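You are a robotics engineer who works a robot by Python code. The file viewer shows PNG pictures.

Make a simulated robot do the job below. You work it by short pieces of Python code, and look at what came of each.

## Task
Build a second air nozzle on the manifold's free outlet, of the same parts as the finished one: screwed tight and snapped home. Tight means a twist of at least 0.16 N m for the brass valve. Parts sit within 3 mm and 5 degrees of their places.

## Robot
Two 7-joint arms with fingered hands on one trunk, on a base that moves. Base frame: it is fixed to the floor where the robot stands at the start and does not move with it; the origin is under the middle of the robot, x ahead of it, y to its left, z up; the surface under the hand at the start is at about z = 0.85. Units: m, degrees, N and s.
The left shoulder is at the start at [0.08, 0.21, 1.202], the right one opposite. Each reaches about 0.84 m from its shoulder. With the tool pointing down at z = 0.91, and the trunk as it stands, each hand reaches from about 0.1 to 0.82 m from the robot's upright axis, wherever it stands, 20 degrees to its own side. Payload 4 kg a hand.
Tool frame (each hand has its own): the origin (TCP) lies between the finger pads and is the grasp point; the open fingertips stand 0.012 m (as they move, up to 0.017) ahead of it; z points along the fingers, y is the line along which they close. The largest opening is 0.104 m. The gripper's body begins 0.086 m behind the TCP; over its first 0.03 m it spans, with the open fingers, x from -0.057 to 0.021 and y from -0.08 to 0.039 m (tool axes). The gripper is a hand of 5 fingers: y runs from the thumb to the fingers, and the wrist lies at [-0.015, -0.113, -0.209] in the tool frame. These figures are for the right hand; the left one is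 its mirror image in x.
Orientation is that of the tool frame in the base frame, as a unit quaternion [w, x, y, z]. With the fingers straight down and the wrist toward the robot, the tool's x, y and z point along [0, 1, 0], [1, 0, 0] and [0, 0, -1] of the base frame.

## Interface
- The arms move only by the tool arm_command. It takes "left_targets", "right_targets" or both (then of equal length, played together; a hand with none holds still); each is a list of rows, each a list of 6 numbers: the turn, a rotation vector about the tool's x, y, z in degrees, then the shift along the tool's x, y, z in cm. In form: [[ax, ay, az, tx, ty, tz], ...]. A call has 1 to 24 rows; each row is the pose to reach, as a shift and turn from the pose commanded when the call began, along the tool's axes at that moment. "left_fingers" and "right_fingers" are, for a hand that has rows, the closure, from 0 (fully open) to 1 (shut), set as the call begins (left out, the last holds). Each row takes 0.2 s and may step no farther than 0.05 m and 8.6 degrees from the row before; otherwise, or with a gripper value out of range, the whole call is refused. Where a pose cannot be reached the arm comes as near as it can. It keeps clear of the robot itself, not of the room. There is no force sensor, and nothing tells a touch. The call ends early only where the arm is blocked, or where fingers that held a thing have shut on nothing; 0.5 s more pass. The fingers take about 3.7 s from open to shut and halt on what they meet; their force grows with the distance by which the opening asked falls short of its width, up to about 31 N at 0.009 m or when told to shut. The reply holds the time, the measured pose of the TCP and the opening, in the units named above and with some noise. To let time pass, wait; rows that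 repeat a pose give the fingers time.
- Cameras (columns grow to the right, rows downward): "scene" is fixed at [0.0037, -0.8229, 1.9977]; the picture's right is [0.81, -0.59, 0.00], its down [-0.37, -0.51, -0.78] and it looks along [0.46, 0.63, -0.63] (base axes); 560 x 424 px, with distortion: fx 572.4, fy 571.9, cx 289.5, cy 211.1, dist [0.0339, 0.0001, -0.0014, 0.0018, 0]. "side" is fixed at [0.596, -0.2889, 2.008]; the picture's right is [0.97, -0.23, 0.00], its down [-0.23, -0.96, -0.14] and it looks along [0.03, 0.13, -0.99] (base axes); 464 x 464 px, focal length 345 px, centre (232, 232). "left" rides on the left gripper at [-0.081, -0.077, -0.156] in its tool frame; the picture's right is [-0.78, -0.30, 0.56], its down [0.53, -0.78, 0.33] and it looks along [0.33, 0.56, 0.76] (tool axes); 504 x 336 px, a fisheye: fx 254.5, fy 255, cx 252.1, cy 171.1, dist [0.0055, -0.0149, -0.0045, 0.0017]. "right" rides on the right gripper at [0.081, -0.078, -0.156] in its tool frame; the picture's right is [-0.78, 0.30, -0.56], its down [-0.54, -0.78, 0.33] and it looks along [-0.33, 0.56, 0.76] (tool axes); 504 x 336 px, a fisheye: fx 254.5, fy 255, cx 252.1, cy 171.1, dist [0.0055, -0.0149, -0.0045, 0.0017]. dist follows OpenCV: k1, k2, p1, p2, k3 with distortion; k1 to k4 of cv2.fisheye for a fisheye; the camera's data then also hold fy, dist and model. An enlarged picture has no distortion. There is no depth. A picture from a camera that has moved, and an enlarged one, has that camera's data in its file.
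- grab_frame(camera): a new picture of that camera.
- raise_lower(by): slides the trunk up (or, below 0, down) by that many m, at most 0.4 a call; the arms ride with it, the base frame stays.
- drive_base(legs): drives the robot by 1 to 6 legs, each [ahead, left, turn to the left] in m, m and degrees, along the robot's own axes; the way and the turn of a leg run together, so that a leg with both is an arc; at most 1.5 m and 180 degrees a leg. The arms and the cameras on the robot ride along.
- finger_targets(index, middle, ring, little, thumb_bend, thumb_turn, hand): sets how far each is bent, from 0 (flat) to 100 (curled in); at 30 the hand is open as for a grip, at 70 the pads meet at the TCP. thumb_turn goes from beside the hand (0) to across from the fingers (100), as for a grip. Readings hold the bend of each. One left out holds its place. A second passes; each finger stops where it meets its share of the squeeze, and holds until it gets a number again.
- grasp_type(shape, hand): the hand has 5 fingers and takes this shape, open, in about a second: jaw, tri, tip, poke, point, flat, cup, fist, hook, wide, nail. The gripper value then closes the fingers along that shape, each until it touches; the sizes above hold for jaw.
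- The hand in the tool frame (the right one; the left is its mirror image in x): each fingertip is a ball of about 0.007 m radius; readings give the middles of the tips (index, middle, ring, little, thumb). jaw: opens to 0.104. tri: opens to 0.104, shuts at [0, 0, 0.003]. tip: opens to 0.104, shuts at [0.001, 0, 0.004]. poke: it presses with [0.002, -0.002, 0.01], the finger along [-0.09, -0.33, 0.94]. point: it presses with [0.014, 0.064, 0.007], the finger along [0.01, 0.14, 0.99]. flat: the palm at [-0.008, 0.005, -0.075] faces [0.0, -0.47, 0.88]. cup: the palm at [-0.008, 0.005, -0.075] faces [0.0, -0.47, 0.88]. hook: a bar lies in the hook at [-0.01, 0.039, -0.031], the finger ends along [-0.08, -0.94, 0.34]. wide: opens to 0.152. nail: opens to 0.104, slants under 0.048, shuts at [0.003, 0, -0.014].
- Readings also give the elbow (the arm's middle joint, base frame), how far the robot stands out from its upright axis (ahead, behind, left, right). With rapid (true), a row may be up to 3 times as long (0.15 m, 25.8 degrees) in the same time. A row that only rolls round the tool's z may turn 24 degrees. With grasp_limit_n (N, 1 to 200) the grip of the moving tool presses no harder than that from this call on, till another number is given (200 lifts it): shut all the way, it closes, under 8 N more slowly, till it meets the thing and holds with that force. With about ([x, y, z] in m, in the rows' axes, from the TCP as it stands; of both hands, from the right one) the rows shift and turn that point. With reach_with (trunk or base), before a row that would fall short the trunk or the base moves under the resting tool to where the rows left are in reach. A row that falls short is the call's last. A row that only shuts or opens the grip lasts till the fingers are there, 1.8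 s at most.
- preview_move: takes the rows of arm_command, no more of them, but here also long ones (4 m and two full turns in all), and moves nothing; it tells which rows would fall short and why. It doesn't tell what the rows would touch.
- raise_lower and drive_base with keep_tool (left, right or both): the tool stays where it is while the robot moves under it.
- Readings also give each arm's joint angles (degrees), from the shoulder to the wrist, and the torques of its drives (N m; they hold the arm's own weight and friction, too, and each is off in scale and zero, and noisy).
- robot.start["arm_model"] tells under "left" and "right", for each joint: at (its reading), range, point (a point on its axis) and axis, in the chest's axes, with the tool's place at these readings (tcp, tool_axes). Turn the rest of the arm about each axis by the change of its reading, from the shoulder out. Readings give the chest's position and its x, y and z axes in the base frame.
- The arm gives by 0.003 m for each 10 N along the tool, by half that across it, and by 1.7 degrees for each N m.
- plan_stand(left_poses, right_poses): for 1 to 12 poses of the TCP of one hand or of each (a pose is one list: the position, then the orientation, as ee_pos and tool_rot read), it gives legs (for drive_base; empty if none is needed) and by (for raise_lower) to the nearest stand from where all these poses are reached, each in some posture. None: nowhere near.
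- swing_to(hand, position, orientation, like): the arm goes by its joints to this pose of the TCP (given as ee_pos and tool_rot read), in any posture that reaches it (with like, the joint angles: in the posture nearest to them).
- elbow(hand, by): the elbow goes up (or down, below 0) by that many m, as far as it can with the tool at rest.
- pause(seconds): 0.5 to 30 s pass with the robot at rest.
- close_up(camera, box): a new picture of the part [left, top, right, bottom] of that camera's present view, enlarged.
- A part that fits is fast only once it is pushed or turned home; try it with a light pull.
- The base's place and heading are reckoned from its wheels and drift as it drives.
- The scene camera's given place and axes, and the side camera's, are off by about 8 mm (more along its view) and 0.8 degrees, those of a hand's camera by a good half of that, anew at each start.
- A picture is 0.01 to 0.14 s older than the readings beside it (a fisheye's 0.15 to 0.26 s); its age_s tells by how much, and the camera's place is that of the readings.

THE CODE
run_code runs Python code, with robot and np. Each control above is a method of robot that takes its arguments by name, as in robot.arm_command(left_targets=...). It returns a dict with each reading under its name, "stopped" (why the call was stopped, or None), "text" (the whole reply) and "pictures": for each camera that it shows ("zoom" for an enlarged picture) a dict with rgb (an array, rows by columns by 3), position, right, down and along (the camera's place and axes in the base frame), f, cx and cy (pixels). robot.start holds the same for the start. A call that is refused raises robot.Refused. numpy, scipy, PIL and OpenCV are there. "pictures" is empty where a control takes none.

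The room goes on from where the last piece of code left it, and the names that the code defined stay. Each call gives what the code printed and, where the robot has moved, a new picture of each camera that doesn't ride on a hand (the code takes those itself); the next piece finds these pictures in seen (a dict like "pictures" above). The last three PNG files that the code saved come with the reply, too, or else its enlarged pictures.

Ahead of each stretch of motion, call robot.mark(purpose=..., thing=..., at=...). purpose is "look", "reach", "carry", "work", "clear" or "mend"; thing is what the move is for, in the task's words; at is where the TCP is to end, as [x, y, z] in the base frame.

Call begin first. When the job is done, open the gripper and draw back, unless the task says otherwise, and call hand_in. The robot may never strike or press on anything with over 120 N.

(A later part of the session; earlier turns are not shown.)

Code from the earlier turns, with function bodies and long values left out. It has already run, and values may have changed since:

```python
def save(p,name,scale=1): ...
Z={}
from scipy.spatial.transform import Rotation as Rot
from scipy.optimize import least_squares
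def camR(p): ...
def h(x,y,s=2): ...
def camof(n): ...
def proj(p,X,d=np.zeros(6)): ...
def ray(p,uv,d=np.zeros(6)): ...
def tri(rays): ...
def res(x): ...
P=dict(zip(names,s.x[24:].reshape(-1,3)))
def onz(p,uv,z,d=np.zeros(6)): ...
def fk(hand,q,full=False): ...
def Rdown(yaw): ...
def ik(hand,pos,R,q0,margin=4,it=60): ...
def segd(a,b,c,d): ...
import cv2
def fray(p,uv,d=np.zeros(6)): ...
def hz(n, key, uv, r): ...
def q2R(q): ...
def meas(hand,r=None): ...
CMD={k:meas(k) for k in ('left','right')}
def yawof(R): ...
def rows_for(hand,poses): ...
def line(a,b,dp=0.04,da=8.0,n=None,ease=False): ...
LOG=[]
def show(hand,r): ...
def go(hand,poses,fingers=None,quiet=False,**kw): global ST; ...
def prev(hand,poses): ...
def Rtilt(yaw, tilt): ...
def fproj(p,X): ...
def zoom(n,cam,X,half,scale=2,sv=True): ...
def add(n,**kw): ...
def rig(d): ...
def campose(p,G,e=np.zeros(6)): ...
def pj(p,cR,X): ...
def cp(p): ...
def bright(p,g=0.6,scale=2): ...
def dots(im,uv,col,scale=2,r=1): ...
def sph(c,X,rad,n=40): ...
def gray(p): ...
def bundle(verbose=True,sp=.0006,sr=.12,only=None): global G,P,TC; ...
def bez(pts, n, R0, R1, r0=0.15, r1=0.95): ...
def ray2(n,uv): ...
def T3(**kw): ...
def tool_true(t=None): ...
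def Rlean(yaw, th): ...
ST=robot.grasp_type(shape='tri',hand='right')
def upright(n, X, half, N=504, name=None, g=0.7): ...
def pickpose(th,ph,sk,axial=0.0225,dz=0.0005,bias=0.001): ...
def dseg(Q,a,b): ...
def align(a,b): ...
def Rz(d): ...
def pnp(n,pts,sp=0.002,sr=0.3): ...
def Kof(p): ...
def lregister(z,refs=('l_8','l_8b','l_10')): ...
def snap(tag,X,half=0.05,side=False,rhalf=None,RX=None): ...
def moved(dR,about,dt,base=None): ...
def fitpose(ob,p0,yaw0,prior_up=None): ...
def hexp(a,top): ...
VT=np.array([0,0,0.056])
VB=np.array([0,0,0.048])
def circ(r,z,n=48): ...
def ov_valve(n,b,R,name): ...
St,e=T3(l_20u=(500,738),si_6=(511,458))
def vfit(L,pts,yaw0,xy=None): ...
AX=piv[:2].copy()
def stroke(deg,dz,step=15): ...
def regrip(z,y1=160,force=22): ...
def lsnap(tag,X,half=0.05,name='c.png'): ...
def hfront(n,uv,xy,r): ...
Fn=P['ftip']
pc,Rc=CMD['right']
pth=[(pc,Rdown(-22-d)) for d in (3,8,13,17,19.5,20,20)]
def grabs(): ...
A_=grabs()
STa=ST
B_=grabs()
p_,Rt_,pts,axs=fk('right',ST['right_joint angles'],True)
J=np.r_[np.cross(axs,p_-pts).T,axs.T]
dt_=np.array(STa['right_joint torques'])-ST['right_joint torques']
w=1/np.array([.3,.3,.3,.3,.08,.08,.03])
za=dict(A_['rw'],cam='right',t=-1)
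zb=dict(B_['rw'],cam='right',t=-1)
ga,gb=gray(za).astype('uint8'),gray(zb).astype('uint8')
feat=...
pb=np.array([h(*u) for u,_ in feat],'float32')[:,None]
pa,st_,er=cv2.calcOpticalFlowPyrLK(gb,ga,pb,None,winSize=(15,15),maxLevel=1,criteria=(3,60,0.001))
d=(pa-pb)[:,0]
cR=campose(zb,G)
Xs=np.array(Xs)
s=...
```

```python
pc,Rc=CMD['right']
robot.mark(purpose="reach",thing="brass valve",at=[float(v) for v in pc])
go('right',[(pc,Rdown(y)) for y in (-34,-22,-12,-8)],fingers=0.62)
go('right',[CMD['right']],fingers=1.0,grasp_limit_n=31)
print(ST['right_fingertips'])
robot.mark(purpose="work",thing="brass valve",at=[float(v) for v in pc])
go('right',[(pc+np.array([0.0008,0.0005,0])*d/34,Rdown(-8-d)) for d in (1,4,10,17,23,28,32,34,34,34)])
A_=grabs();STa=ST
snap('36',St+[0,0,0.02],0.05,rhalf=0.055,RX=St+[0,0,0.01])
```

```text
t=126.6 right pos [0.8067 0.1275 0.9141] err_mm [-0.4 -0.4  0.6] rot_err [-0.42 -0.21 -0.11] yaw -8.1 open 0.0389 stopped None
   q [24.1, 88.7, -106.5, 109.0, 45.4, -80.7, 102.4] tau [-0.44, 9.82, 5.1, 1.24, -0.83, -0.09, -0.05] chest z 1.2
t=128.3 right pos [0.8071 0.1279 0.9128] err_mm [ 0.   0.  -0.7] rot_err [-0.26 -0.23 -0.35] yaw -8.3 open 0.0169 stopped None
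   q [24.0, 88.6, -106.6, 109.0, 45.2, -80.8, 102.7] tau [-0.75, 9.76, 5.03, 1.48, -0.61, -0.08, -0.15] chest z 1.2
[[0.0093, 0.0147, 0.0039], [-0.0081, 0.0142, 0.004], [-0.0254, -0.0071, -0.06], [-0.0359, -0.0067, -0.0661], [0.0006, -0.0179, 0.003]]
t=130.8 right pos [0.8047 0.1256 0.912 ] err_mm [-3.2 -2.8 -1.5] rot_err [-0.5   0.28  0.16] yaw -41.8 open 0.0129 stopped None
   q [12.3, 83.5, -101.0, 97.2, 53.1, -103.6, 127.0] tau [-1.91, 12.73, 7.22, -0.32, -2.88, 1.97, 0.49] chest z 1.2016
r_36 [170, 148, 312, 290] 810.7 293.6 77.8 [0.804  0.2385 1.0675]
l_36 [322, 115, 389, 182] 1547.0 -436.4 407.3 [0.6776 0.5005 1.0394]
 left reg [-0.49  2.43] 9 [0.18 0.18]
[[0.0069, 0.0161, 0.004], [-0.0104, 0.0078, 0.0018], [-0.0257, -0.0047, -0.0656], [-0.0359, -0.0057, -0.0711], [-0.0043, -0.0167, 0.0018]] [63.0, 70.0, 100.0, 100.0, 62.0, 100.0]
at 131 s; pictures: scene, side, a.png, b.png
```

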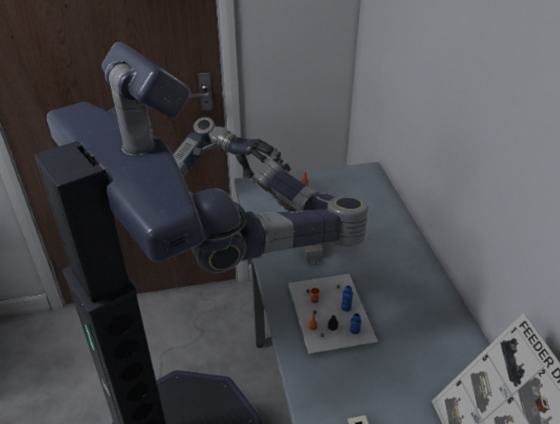

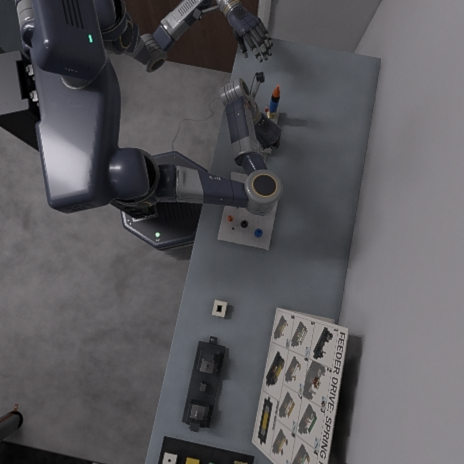

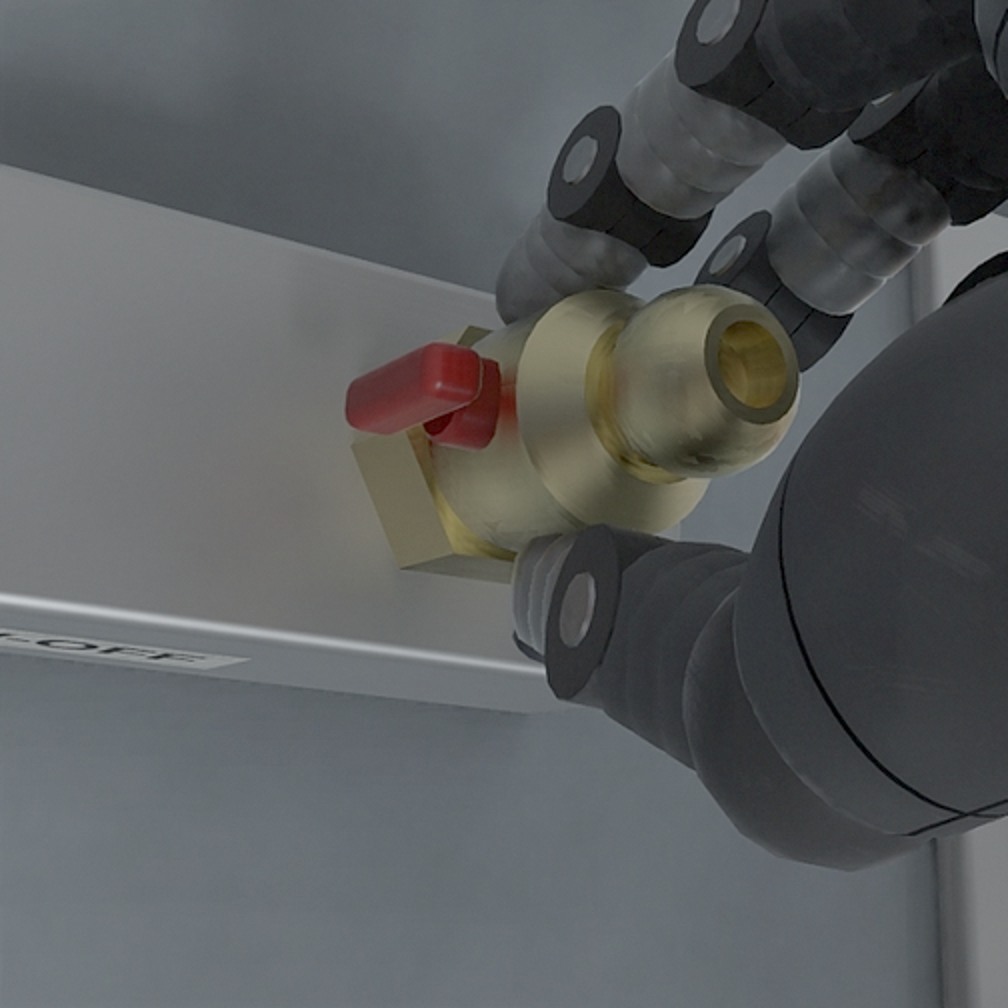

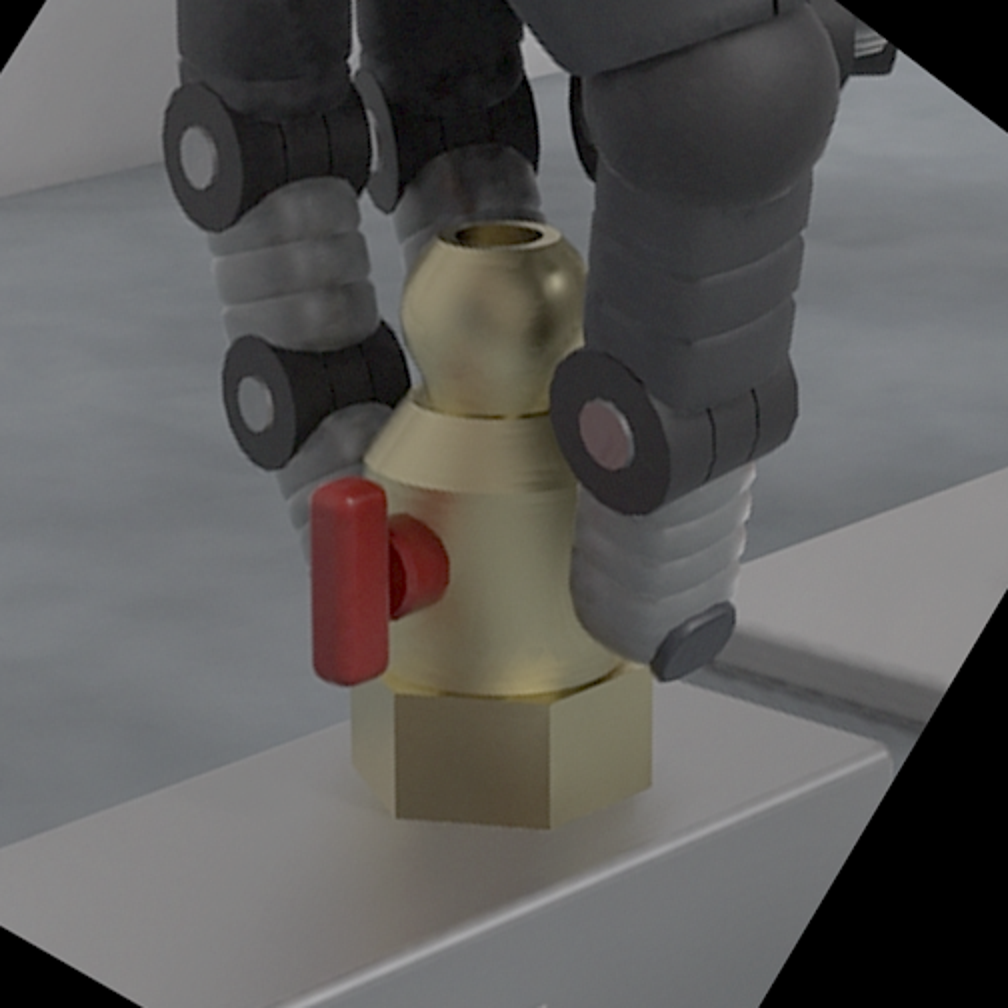

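```python
robot.mark(purpose="clear",thing="brass valve",at=[float(v) for v in CMD['right'][0]])
go('right',[CMD['right']],fingers=0.5)
B_=grabs()
dt_=np.array(STa['right_joint torques'])-ST['right_joint torques'];print(dt_,np.array(STa['right_joint angles'])-ST['right_joint angles'])
print('wrench',np.linalg.lstsq(J.T*w[:,None],dt_*w,rcond=None)[0])
za=dict(A_['rw'],cam='right',t=-1);zb=dict(B_['rw'],cam='right',t=-1,tool=meas('right'))
ga,gb=gray(za).astype('uint8'),gray(zb).astype('uint8')
pb=pj(zb,campose(zb,G),Xs).astype('float32')[:,None]
pa,st_,er=cv2.calcOpticalFlowPyrLK(gb,ga,pb,None,winSize=(15,15),maxLevel=2,criteria=(3,60,0.001))
s=least_squares(lambda e:(pj(zb,campose(zb,G,e),Xs)-pa[:,0]).ravel(),np.zeros(6),x_scale=1e-3,loss='soft_l1',f_scale=0.15)
print((s.x[:3]*1000).round(2),np.degrees(s.x[3:]).round(3),np.median(np.abs(s.fun)))
for hd,c,r in LOG[-32:]: print(r['t'],round(yawof(c[1])),r['right_opening'],r['right_joint torques'])
```

```text
t=132.5 right pos [0.8084 0.1283 0.9129] err_mm [ 0.5 -0.1 -0.6] rot_err [-0.31 -0.14  0.01] yaw -42.0 open 0.052 stopped None
   q [12.0, 83.6, -100.8, 96.7, 52.9, -103.4, 127.1] tau [-0.66, 11.11, 4.74, 1.41, -0.69, -0.38, -0.1] chest z 1.2008
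[-1.25  1.62  2.48 -1.73 -2.19  2.35  0.59] [ 0.3 -0.1 -0.2  0.5  0.2 -0.2 -0.1]
wrench [10.2068  7.049  -2.1869  0.3526 -0.1743  0.0996]
[-1.73 -1.59 -0.79] [-0.18   0.173  0.121] 0.6372908909165744
47.8 57 0.0156 [-0.94, 13.39, 3.45, 2.25, 0.94, -0.55, -0.2]
49.3 57 0.0461 [-0.97, 13.36, 3.31, 2.46, 1.08, -0.45, -0.16]
51.8 86 0.0461 [-0.8, 9.65, 5.4, 1.99, 0.66, 0.53, -0.12]
54.3 86 0.0181 [-0.81, 9.99, 5.41, 2.02, 0.52, 0.65, -0.14]
58.5 160 0.017 [-0.55, 13.21, 4.98, 1.16, 0.78, -0.23, -0.03]
60.0 160 0.0164 [-0.17, 13.97, 3.91, 1.81, 0.78, -1.18, 0.07]
62.6 70 0.0163 [-1.22, 10.05, 5.7, 3.03, 0.69, 0.74, 0.07]
65.1 -20 0.0165 [-0.51, 9.66, 4.19, 1.26, -0.96, -0.29, -0.09]
66.8 -20 0.0678 [-0.73, 9.89, 4.82, 2.09, -0.88, -0.06, -0.08]
69.8 160 0.0678 [-0.78, 13.61, 4.39, 1.5, 0.64, -0.15, -0.05]
72.5 160 0.0179 [-0.32, 14.0, 4.85, 0.52, 0.45, 0.0, -0.14]
75.5 -20 0.0165 [-0.11, 10.6, 4.02, 0.99, -0.56, -0.88, -0.19]
80.4 163 0.0656 [-1.05, 13.88, 4.14, 0.79, 0.64, -0.24, -0.02]
83.1 163 0.0186 [-0.19, 14.39, 4.7, 0.37, 0.41, -0.09, -0.11]
86.3 -20 0.0182 [-0.5, 10.15, 3.95, 1.36, -0.36, -0.81, -0.22]
91.9 163 0.065 [-0.94, 13.08, 4.55, 1.33, 0.65, -0.2, -0.01]
94.6 163 0.0175 [-0.41, 14.25, 4.58, 0.2, 0.31, -0.12, -0.13]
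97.6 -20 0.0168 [-0.57, 10.23, 5.27, 0.53, -1.22, -0.04, 0.0]
102.7 163 0.0663 [-0.33, 13.85, 4.17, 1.32, 0.58, -0.2, -0.03]
105.4 163 0.0178 [0.03, 14.01, 4.47, 0.39, 0.3, -0.28, -0.11]
108.6 -20 0.0179 [-0.05, 11.01, 4.49, 1.41, -0.78, -0.98, -0.2]
113.5 160 0.0673 [-0.96, 12.97, 4.46, 0.75, 0.63, -0.36, -0.08]
116.2 160 0.0167 [-0.22, 13.94, 4.74, 0.02, 0.17, -0.15, -0.14]
118.9 45 0.0167 [-0.44, 9.67, 5.36, 0.56, -0.27, 0.43, -0.16]
120.4 5 0.0164 [-0.39, 9.84, 4.91, 0.83, -0.73, -0.06, -0.15]
122.0 -22 0.0163 [-0.2, 10.34, 5.11, 1.01, -0.67, -0.95, 0.01]
123.7 -42 0.0143 [-0.68, 11.6, 5.44, 0.42, -1.23, -0.15, 0.22]
125.3 -42 0.0524 [-0.75, 11.02, 4.72, 1.4, -0.67, -0.37, -0.08]
126.6 -8 0.0389 [-0.44, 9.82, 5.1, 1.24, -0.83, -0.09, -0.05]
128.3 -8 0.0169 [-0.75, 9.76, 5.03, 1.48, -0.61, -0.08, -0.15]
130.8 -42 0.0129 [-1.91, 12.73, 7.22, -0.32, -2.88, 1.97, 0.49]
132.5 -42 0.052 [-0.66, 11.11, 4.74, 1.41, -0.69, -0.38, -0.1]
at 132 s; pictures: scene, side, 292_zoom.png, 293_zoom.png
```

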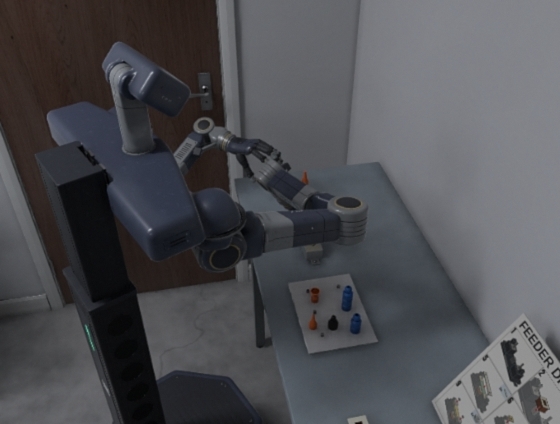

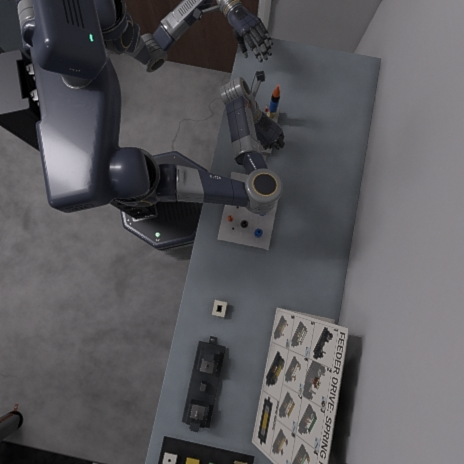

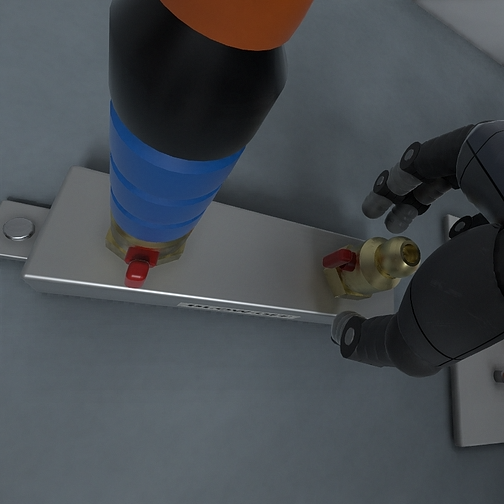

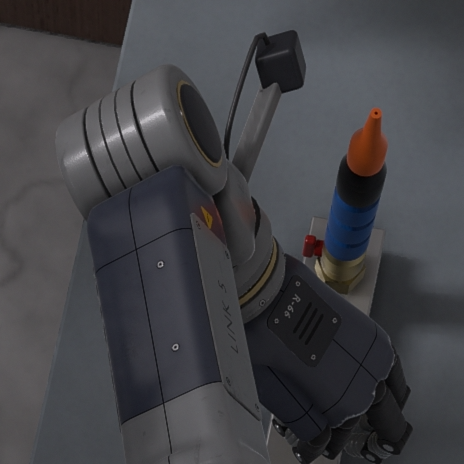

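```python
byt={r['t']:r for hd,c,r in LOG if hd=='right'}
def twist(r):
    p_,Rt_,pts,axs=fk('right',r['right_joint angles'],True)
    M=np.linalg.solve(axs[4:],np.array(r['right_joint torques'][4:]))
    rr=p_+Rt_@[0,0,0.004]-pts[5];return -(M@rr)/rr[2]
for t,r in byt.items():
    if t>50: print(t,round(yawof(q2R(r['right_tool_rot']))),r['right_opening'],'clockwise twist %.3f'%twist(r))
```

```text
51.8 86 0.0461 clockwise twist -0.158
54.3 86 0.0181 clockwise twist -0.146
58.5 160 0.017 clockwise twist -0.068
60.0 160 0.0164 clockwise twist -0.133
62.6 70 0.0163 clockwise twist -0.097
65.1 -20 0.0165 clockwise twist -0.171
66.8 -20 0.0678 clockwise twist -0.186
69.8 160 0.0678 clockwise twist -0.073
72.5 160 0.0179 clockwise twist -0.149
75.5 -20 0.0165 clockwise twist -0.152
80.4 163 0.0656 clockwise twist -0.049
83.1 163 0.0186 clockwise twist -0.129
86.3 -20 0.0182 clockwise twist -0.177
91.9 163 0.065 clockwise twist -0.031
94.6 163 0.0175 clockwise twist -0.160
97.6 -20 0.0168 clockwise twist -0.141
102.7 163 0.0663 clockwise twist -0.054
105.4 163 0.0178 clockwise twist -0.167
108.6 -20 0.0179 clockwise twist -0.181
113.5 160 0.0673 clockwise twist -0.144
116.2 160 0.0167 clockwise twist -0.182
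118.9 45 0.0167 clockwise twist -0.225
120.4 5 0.0164 clockwise twist -0.204
122.0 -22 0.0163 clockwise twist 0.056
123.7 -42 0.0143 clockwise twist 0.064
125.3 -42 0.0524 clockwise twist -0.169
126.6 -8 0.0389 clockwise twist -0.131
128.3 -8 0.0169 clockwise twist -0.220
130.8 -42 0.0129 clockwise twist -0.109
132.5 -42 0.052 clockwise twist -0.194
at 132 s; pictures: none, as the robot has not moved
```

```python
Bp=P['blue3'];pg=np.r_[Bp[0]+0.0005,Bp[1],0.857+0.0535];Rg=Rdown(50)
robot.mark(purpose="reach",thing="blue three-link hose",at=[float(v) for v in pg])
pc,Rc=CMD['right']
pth=bez([pc,pc+[0,0,0.07],pc+[0,0,0.11],pg+[0,0,0.12],pg+[0,0,0.08],pg],20,Rc,Rg,r0=0.0,r1=0.7)
print(np.array([p for p,_ in pth]))
go('right',pth+pth[-1:],fingers=0.54)
snap('40',np.r_[Bp[:2],0.90],0.06,rhalf=0.06,RX=pg-[0,0,0.015])
```

```text
[[ 0.8079  0.1284  0.9197]
 [ 0.8078  0.1282  0.929 ]
 [ 0.8075  0.1272  0.9405]
 [ 0.8067  0.1245  0.9533]
 [ 0.805   0.1184  0.9665]
 [ 0.802   0.1077  0.9791]
 [ 0.7974  0.0914  0.9901]
 [ 0.7912  0.0695  0.9989]
 [ 0.7837  0.043   1.0048]
 [ 0.7755  0.014   1.0073]
 [ 0.7673 -0.0151  1.0062]
 [ 0.7598 -0.0416  1.0014]
 [ 0.7536 -0.0635  0.9932]
 [ 0.749  -0.0798  0.9822]
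 [ 0.7459 -0.0905  0.9692]
 [ 0.7442 -0.0965  0.955 ]
 [ 0.7435 -0.0993  0.9409]
 [ 0.7432 -0.1003  0.928 ]
 [ 0.7431 -0.1005  0.9175]
 [ 0.7431 -0.1005  0.9105]]
t=137.6 right pos [ 0.7432 -0.1008  0.9116] err_mm [ 0.1 -0.3  1.1] rot_err [-0.19 -0.18 -0.13] yaw 49.9 open 0.0476 stopped None
   q [89.8, 78.5, -99.9, 108.0, 97.7, -53.1, -38.2] tau [-0.78, 8.72, 5.23, 2.26, 0.39, 0.81, -0.08] chest z 1.2021
r_40 [163, 149, 312, 297] 760.8 304.6 71.6 [ 0.6321 -0.1062  1.0686]
l_40 [365, 73, 419, 127] 1468.0 -705.5 743.7 [0.6791 0.4994 1.0386]
 left reg [-0.53  0.04] 30 [0.16 0.17]
[[0.0077, 0.0307, 0.0039], [-0.0088, 0.0308, 0.0044], [-0.0239, -0.0071, -0.0552], [-0.0373, -0.008, -0.0612], [0.0007, -0.0323, 0.004]] [52.0, 52.0, 95.0, 96.0, 52.0, 100.0]
at 138 s; pictures: scene, side, a.png, b.png
```

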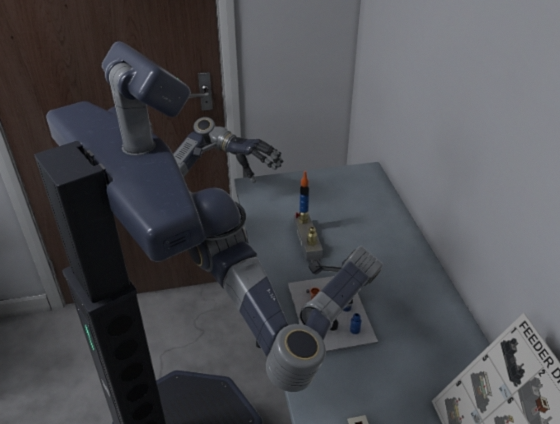

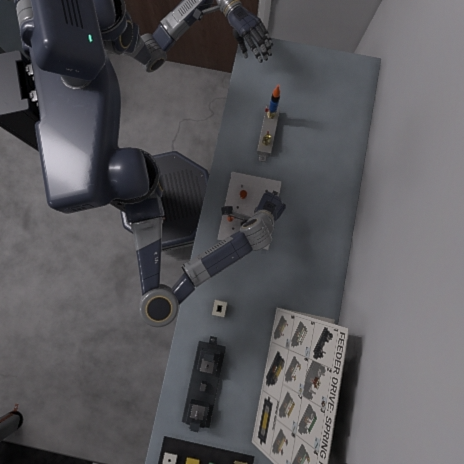

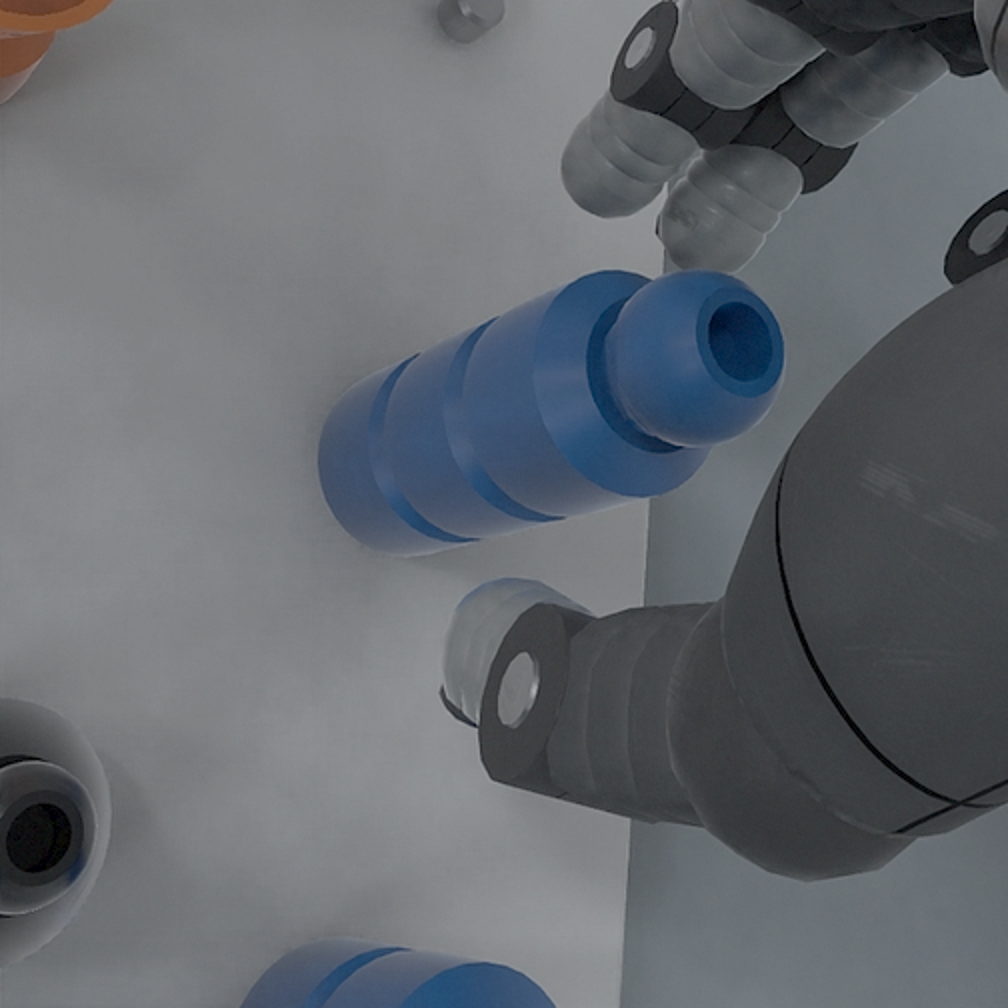

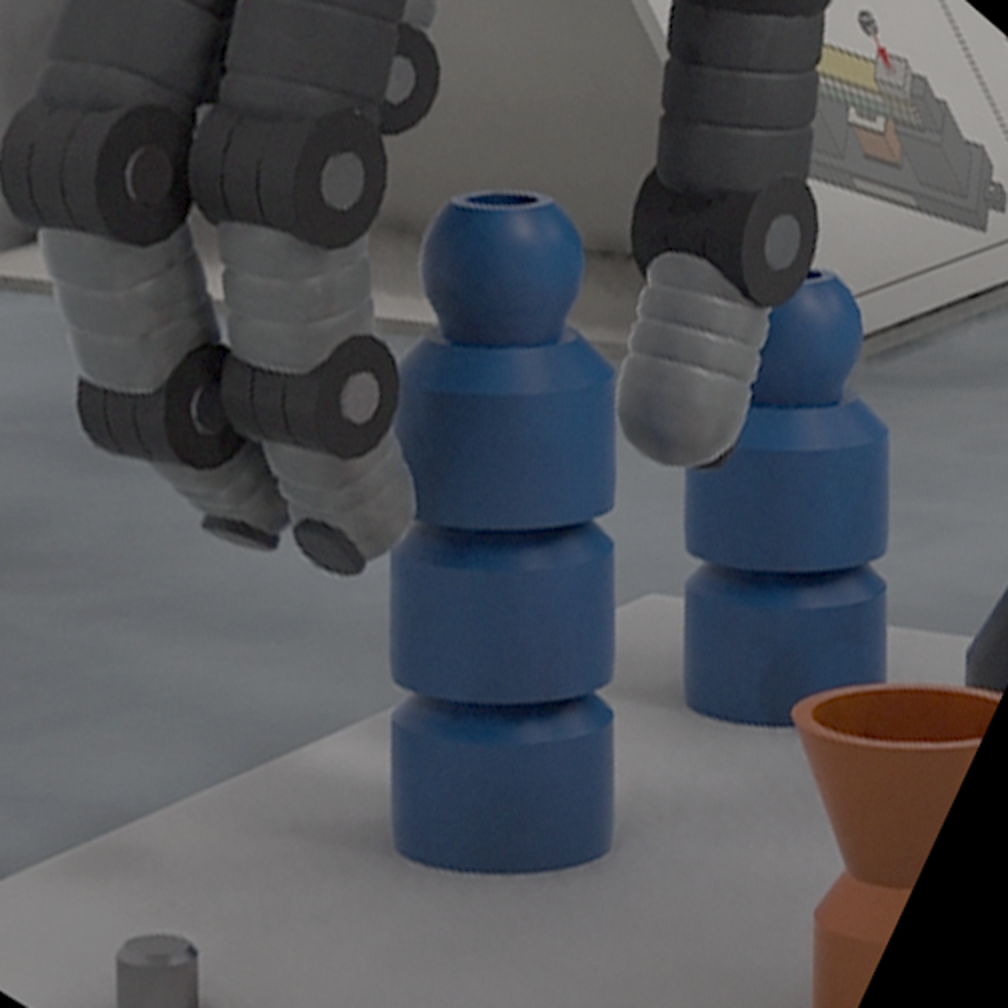

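```python
def intool(n,uv,zt):
    p=Z[n];c,R=campose(p,G);uv=h(*uv);v=R@np.array([(uv[0]-p['cx'])/p['f'],(uv[1]-p['cy'])/p['f'],1]);pt,Rt=p['tool']
    c=Rt.T@(c-pt);v=Rt.T@v;return (c+v*(zt-c[2])/v[2])
print('valve held',intool('r_20',(763,348),-0.027),intool('r_31',(735,352),-0.0285),intool('r_19',(702,361),-0.0285))
print('blue',intool('r_40',(740,341),-0.0255))
pnp('r_40',[(P['blue3'],(740,341)),(P['black'],(39,837))],sp=0.001,sr=0.1)
for nm,kw in [('index',dict(r_40=(612,166),l_40u=(355,508))),('middle',dict(r_40=(712,226),l_40u=(228,487))),('thumb',dict(r_40=(510,645),l_40u=(680,408)))]:
    X,e=T3(**kw);print(nm,(1000*Rg.T@(X-np.r_[Bp[:2],0.857])).round(1),e)
```

```text
valve held [ 0.0015  0.0019 -0.027 ] [ 0.0018  0.0001 -0.0285] [ 0.0026  0.0011 -0.0285]
blue [ 0.0019  0.0026 -0.0255]
pnp [-0.46 -2.72 -0.96] [ 0.04 -0.01 -0.05] rms 0.62
index [  7.2  31.  -48.7] [0.2, 0.2]
middle [-11.1  33.2 -48. ] [0.6, 0.6]
thumb [ -0.6 -30.9 -50.1] [0.1, 0.1]
at 138 s; pictures: none, as the robot has not moved
```

```python
pc,Rc=CMD['right']
go('right',[(pc+Rc@[0.0007,0.0012,0],Rc)]*7,fingers=1.0,grasp_limit_n=24)
snap('41',np.r_[Bp[:2],0.90],0.06,rhalf=0.06,RX=pg-[0,0,0.015])
```

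```text
t=139.5 right pos [ 0.7428 -0.0992  0.9113] err_mm [-0.6 -0.1  0.8] rot_err [-0.19 -0.18 -0.13] yaw 49.9 open 0.0209 stopped None
   q [89.6, 78.4, -100.0, 108.2, 97.4, -52.9, -37.8] tau [-0.87, 8.28, 5.54, 2.49, 0.44, 0.86, -0.04] chest z 1.2021
r_41 [163, 150, 311, 298] 765.0 306.6 66.9 [ 0.6324 -0.1055  1.0689]
l_41 [365, 73, 419, 127] 1468.0 -705.5 743.7 [0.6791 0.4993 1.0386]
 left reg [-0.52 -0.04] 29 [0.3  0.23]
[[0.0086, 0.0158, 0.0029], [-0.0097, 0.0161, 0.0031], [-0.0248, -0.0071, -0.0582], [-0.0366, -0.0076, -0.0644], [0.0005, -0.0174, 0.0024]] [64.0, 64.0, 97.0, 98.0, 62.0, 100.0]
at 140 s; pictures: scene, side, a.png, b.png
```

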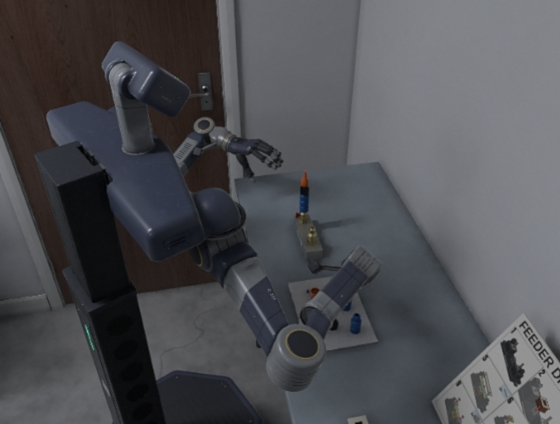

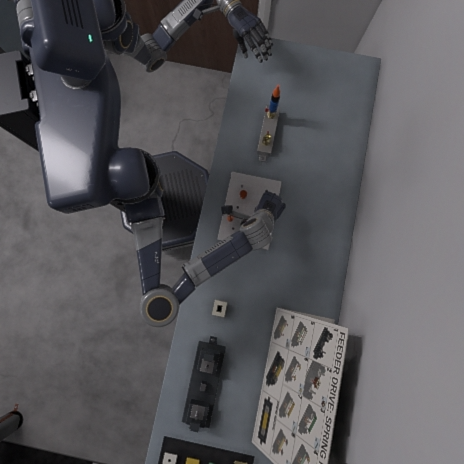

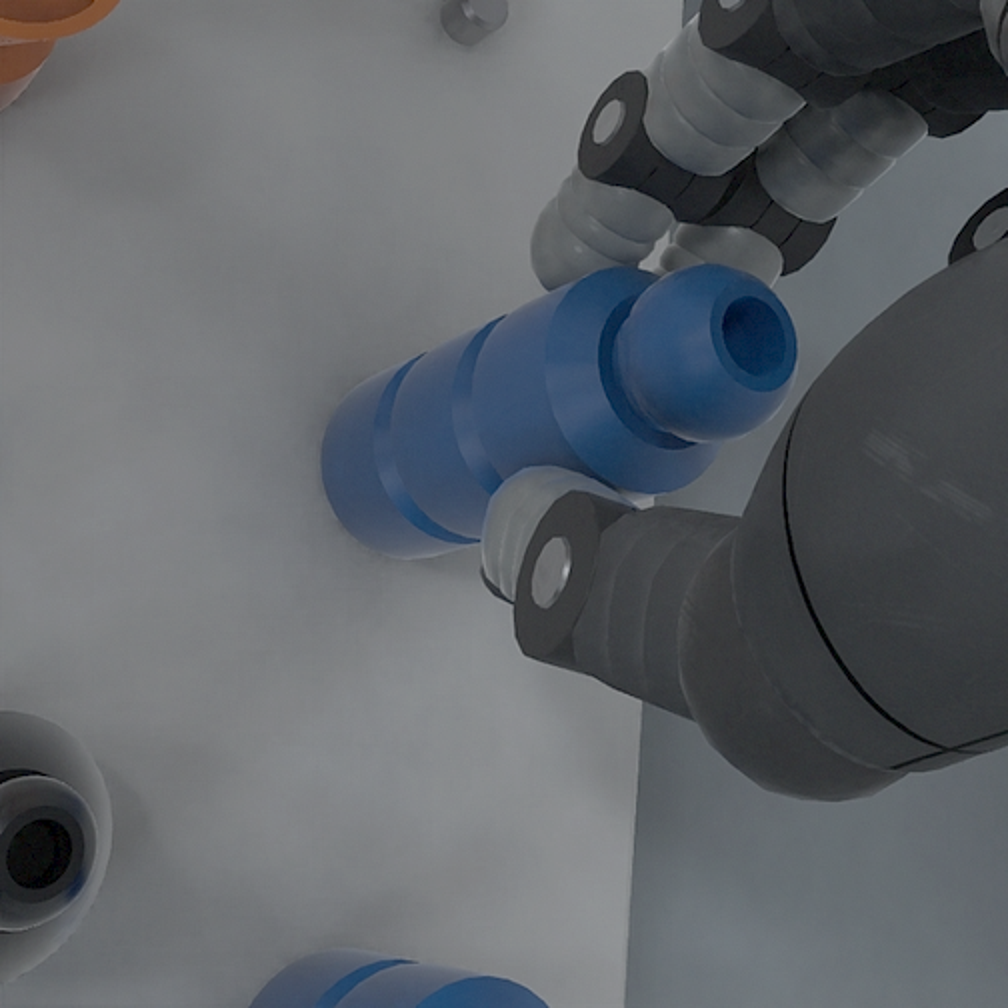

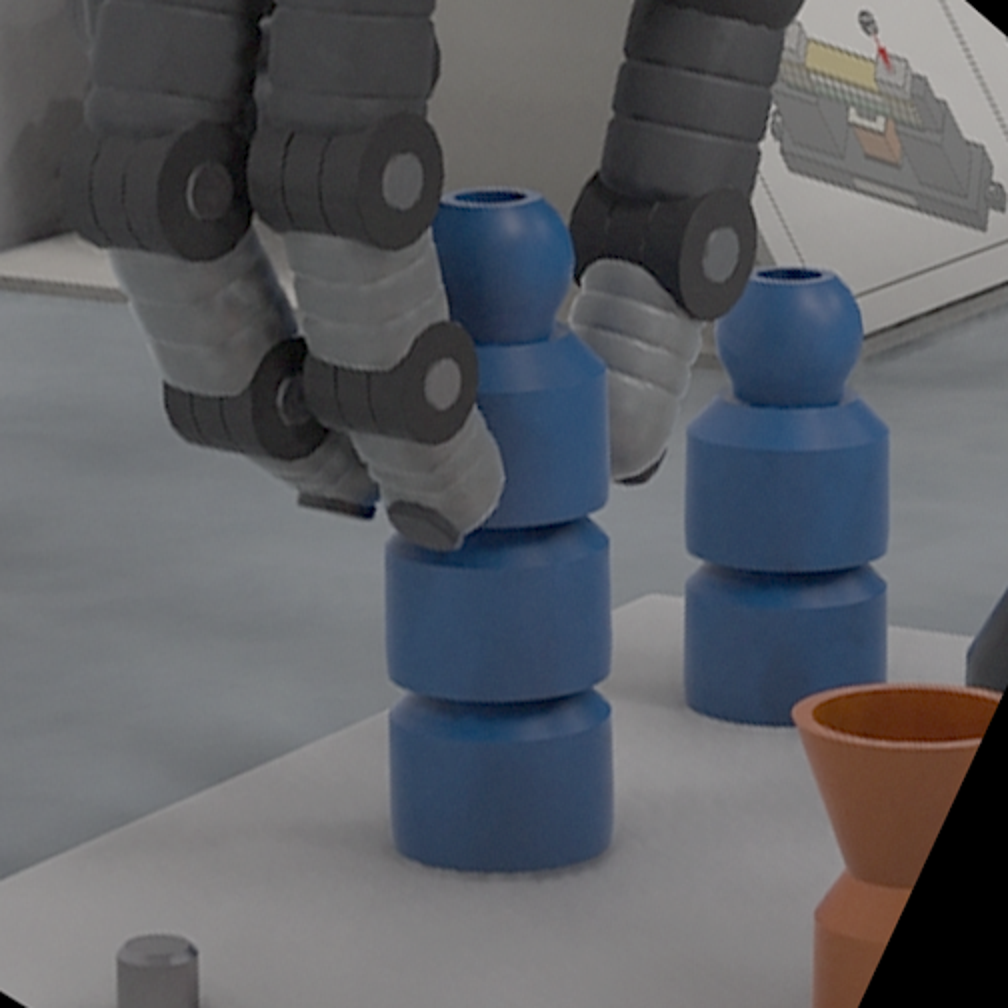

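```python
pc,Rc=CMD['right'];hov=np.r_[AX,0.9413+0.012+0.054]
robot.mark(purpose="carry",thing="blue three-link hose",at=[float(AX[0]),float(AX[1]),0.992])
up=[(pc+[0,0,d],Rc) for d in (0,0.0005,0.003)]
pth=up+bez([up[-1][0],pc+[0,0,0.09],pc+[0,0.02,0.13],hov+[0,0,0.035],hov],15,Rc,Rc)
print(np.array([p for p,_ in pth])[-8:])
go('right',pth+pth[-1:])
snap('42',np.r_[St[:2],0.975],0.07,rhalf=0.07,RX=hov-[0,0,0.03])
```

```text
[[ 0.7678 -0.0045  1.0245]
 [ 0.7776  0.0295  1.0286]
 [ 0.7874  0.0625  1.029 ]
 [ 0.7957  0.0905  1.0263]
 [ 0.8018  0.1107  1.0216]
 [ 0.8054  0.1224  1.016 ]
 [ 0.8068  0.1271  1.0108]
 [ 0.8071  0.1279  1.0073]]
t=143.7 right pos [0.8088 0.1279 1.0068] err_mm [ 1.7  0.  -0.5] rot_err [-0.19 -0.18 -0.13] yaw 49.9 open 0.0167 stopped None
   q [43.7, 99.0, -92.9, 106.7, 87.5, -48.8, 16.8] tau [-0.4, 9.2, 5.74, 0.12, -0.19, 1.04, -0.1] chest z 1.2008
r_42 [146, 145, 311, 310] 661.9 329.8 72.5 [0.6979 0.1236 1.1638]
l_42 [286, 67, 384, 165] 1059.2 -142.2 519.1 [0.679  0.4997 1.0381]
 left reg [-0.35  0.98] 3 [0.01 0.1 ]
[[0.0085, 0.0155, 0.0035], [-0.0076, 0.015, 0.0039], [-0.0249, -0.0037, -0.0661], [-0.0377, -0.0062, -0.0698], [0.0, -0.0185, 0.0028]] [64.0, 64.0, 100.0, 100.0, 62.0, 100.0]
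at 144 s; pictures: scene, side, a.png, b.png
```

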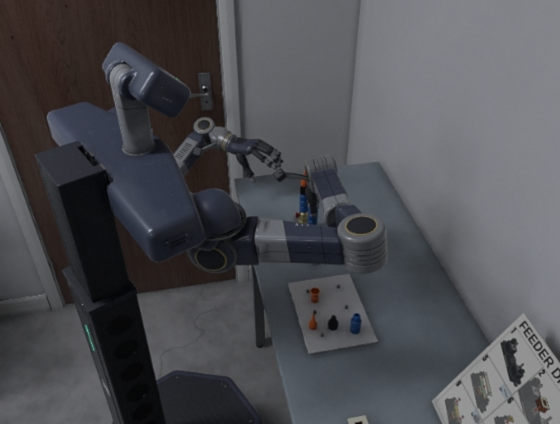

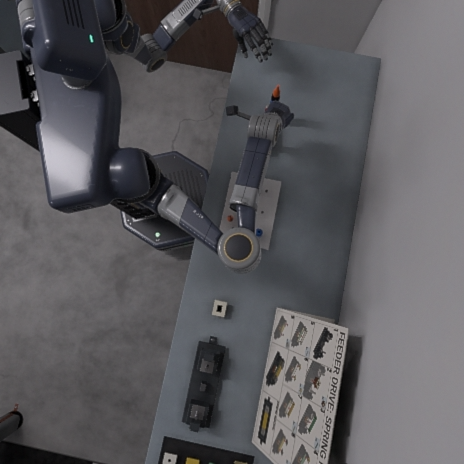

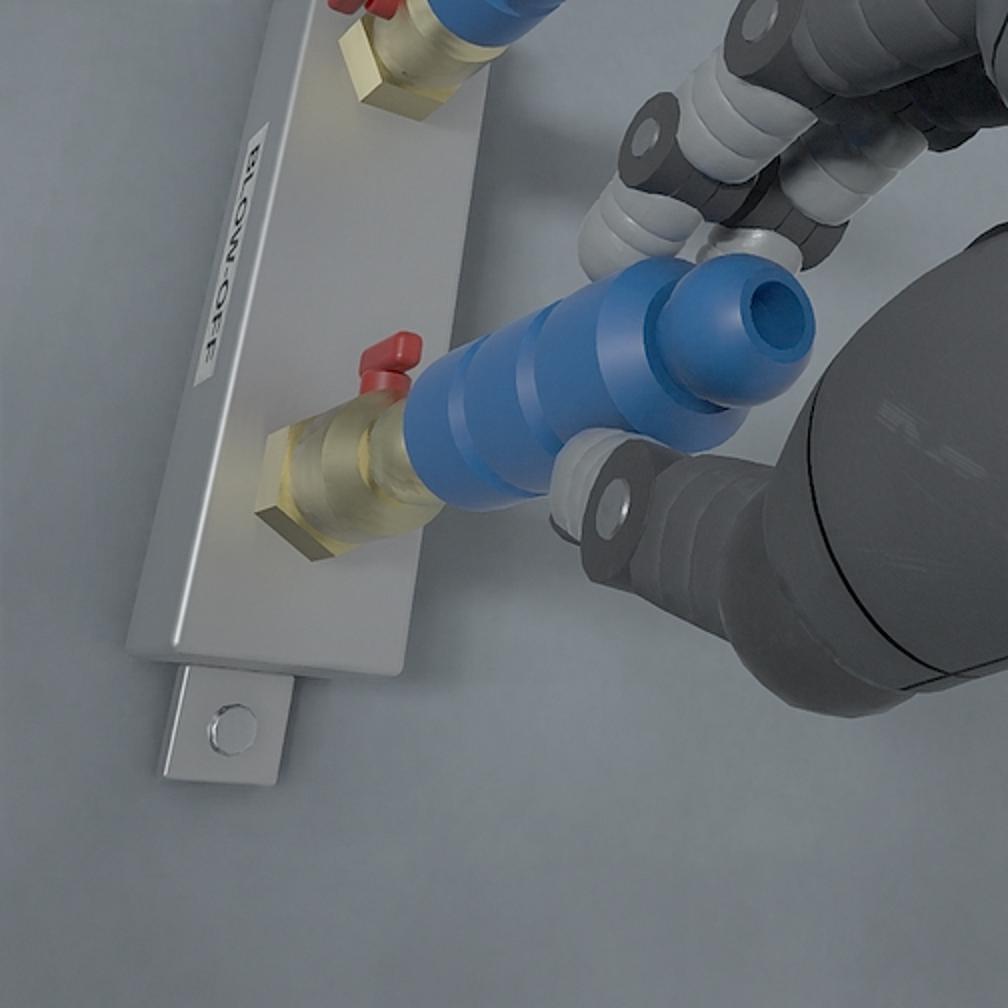

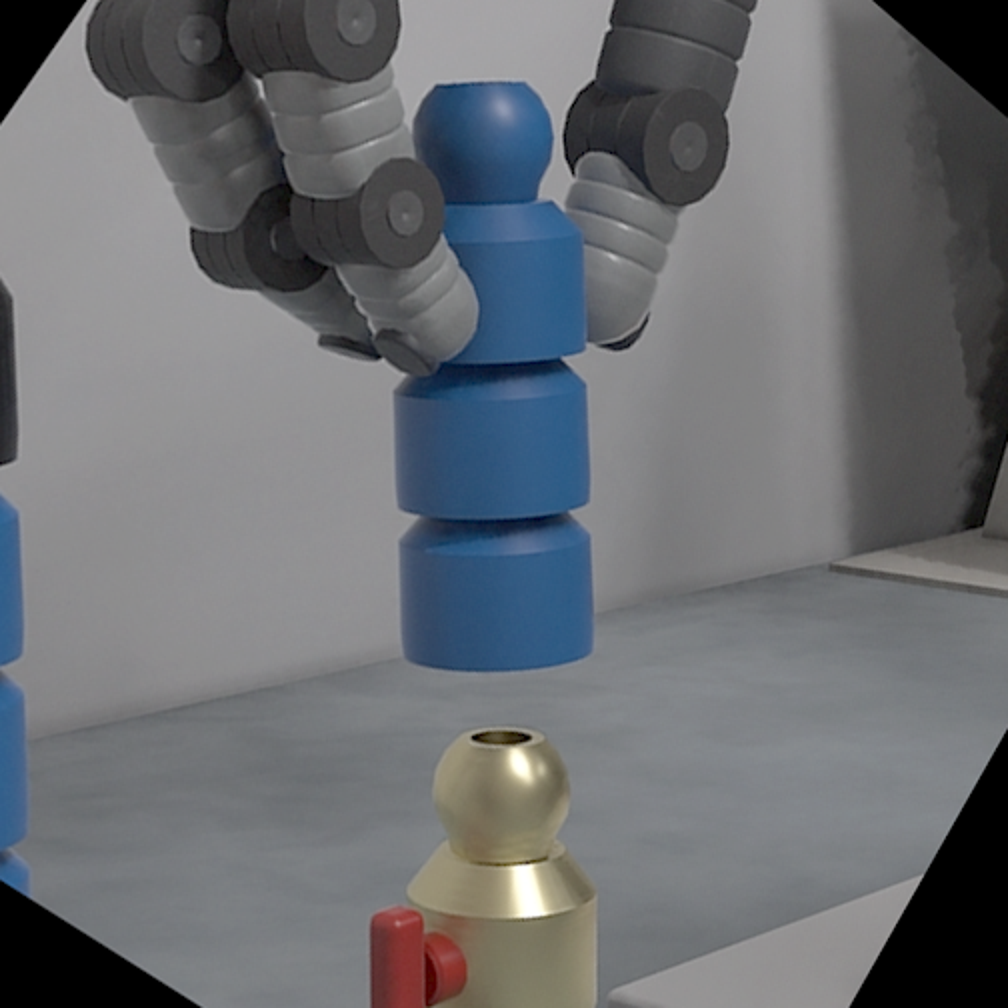

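```python
Vb=np.r_[St[:2],0.8853];Fb=np.r_[Fn[:2],0.8854]
vh=lambda a,t:Vb+Rz(66.5)@hexp(a,t)
fh=lambda a,t:Fb+Rz(155.7)@hexp(a,t)
def fitaxis(ob,p0):
    def res(x):
        R=Rot.from_rotvec([x[3],x[4],0]).as_matrix();a=R[:,2];b=x[:3];r=[]
        for n,kind,par,uvs in ob:
            for uv in uvs:
                c,v=ray2(n,uv)
                if kind=='pt':
                    w=b+a*par-c;r+=list(np.cross(v,w))
                elif kind=='sil':
                    m=np.cross(v,a);r.append(abs((b-c)@m)/np.linalg.norm(m)-par)
                else:
                    Q=b+circ(par[0],par[1],720)@R.T;r.append(np.linalg.norm(np.cross(Q-c,v),axis=1).min())
        return np.array(r)/0.0002
    s=least_squares(res,np.r_[p0,0,0],x_scale=[.001]*3+[.02]*2,diff_step=None,loss='soft_l1',f_scale=2);x=s.x
    a=Rot.from_rotvec([x[3],x[4],0]).as_matrix()[:,2]
    print('base',x[:3],'off mm',((x[:2]-St[:2])*1000).round(2),'tilt',np.degrees(a[:2]).round(2),'rms',np.sqrt(np.mean(s.fun**2)).round(2));return x[:3],a
n='r_42';L='l_42u'
pnp(n,[(vh(60,0),(268,435)),(vh(60,1),(290,425)),(vh(120,0),(254,513)),(vh(120,1),(276,507)),(vh(180,0),(313,561)),(vh(180,1),(336,555)),(fh(0,0),(338,39)),(fh(60,0),(359,101)),(fh(60,1),(383,81)),(fh(120,0),(420,121)),(P['bolt'],(236,729))],sr=0.15)
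b,a=fitaxis([(L,'pt',.0795,[(483,83)]),(L,'pt',.0716,[(482,139)]),(L,'rim',(.0135,0),[(498,671),(450,668),(550,666)]),(L,'sil',.0135,[(402,640),(594,640),(395,410),(587,410),(583,260)]),
 (n,'pt',.0795,[(777,314)]),(n,'rim',(.0135,0),[(403,430),(412,468),(440,500)]),(n,'sil',.0135,[(455,349),(520,320),(520,503)])],np.r_[St[:2],0.953])
def ov_axis(n,b,a,prof,name):
    z=Z[n];im=bright(z);cR=cp(z);R=align(np.array([0,0,1.]),a+1e-9)
    for r,zz in prof: dots(im,pj(z,cR,b+circ(r,zz)@R.T),'red')
    dots(im,pj(z,cR,sph(cR[0],Vb+VB,.0096)),'lime');im.save(name)
BP=[(.0135,0),(.0135,.0208),(.0135,.0418),(.0135,.058),(.0042,.0795)]
ov_axis(n,b,a,BP,'a.png');ov_axis(L,b,a,BP,'b.png')
```

```text
pnp [-0.18 -3.25  1.9 ] [ 0.07 -0.01 -0.09] rms 0.65
base [0.8082 0.128  0.954 ] off mm [0.72 0.35] tilt [1.39 0.85] rms 1.26
at 144 s; pictures: a.png, b.png
```

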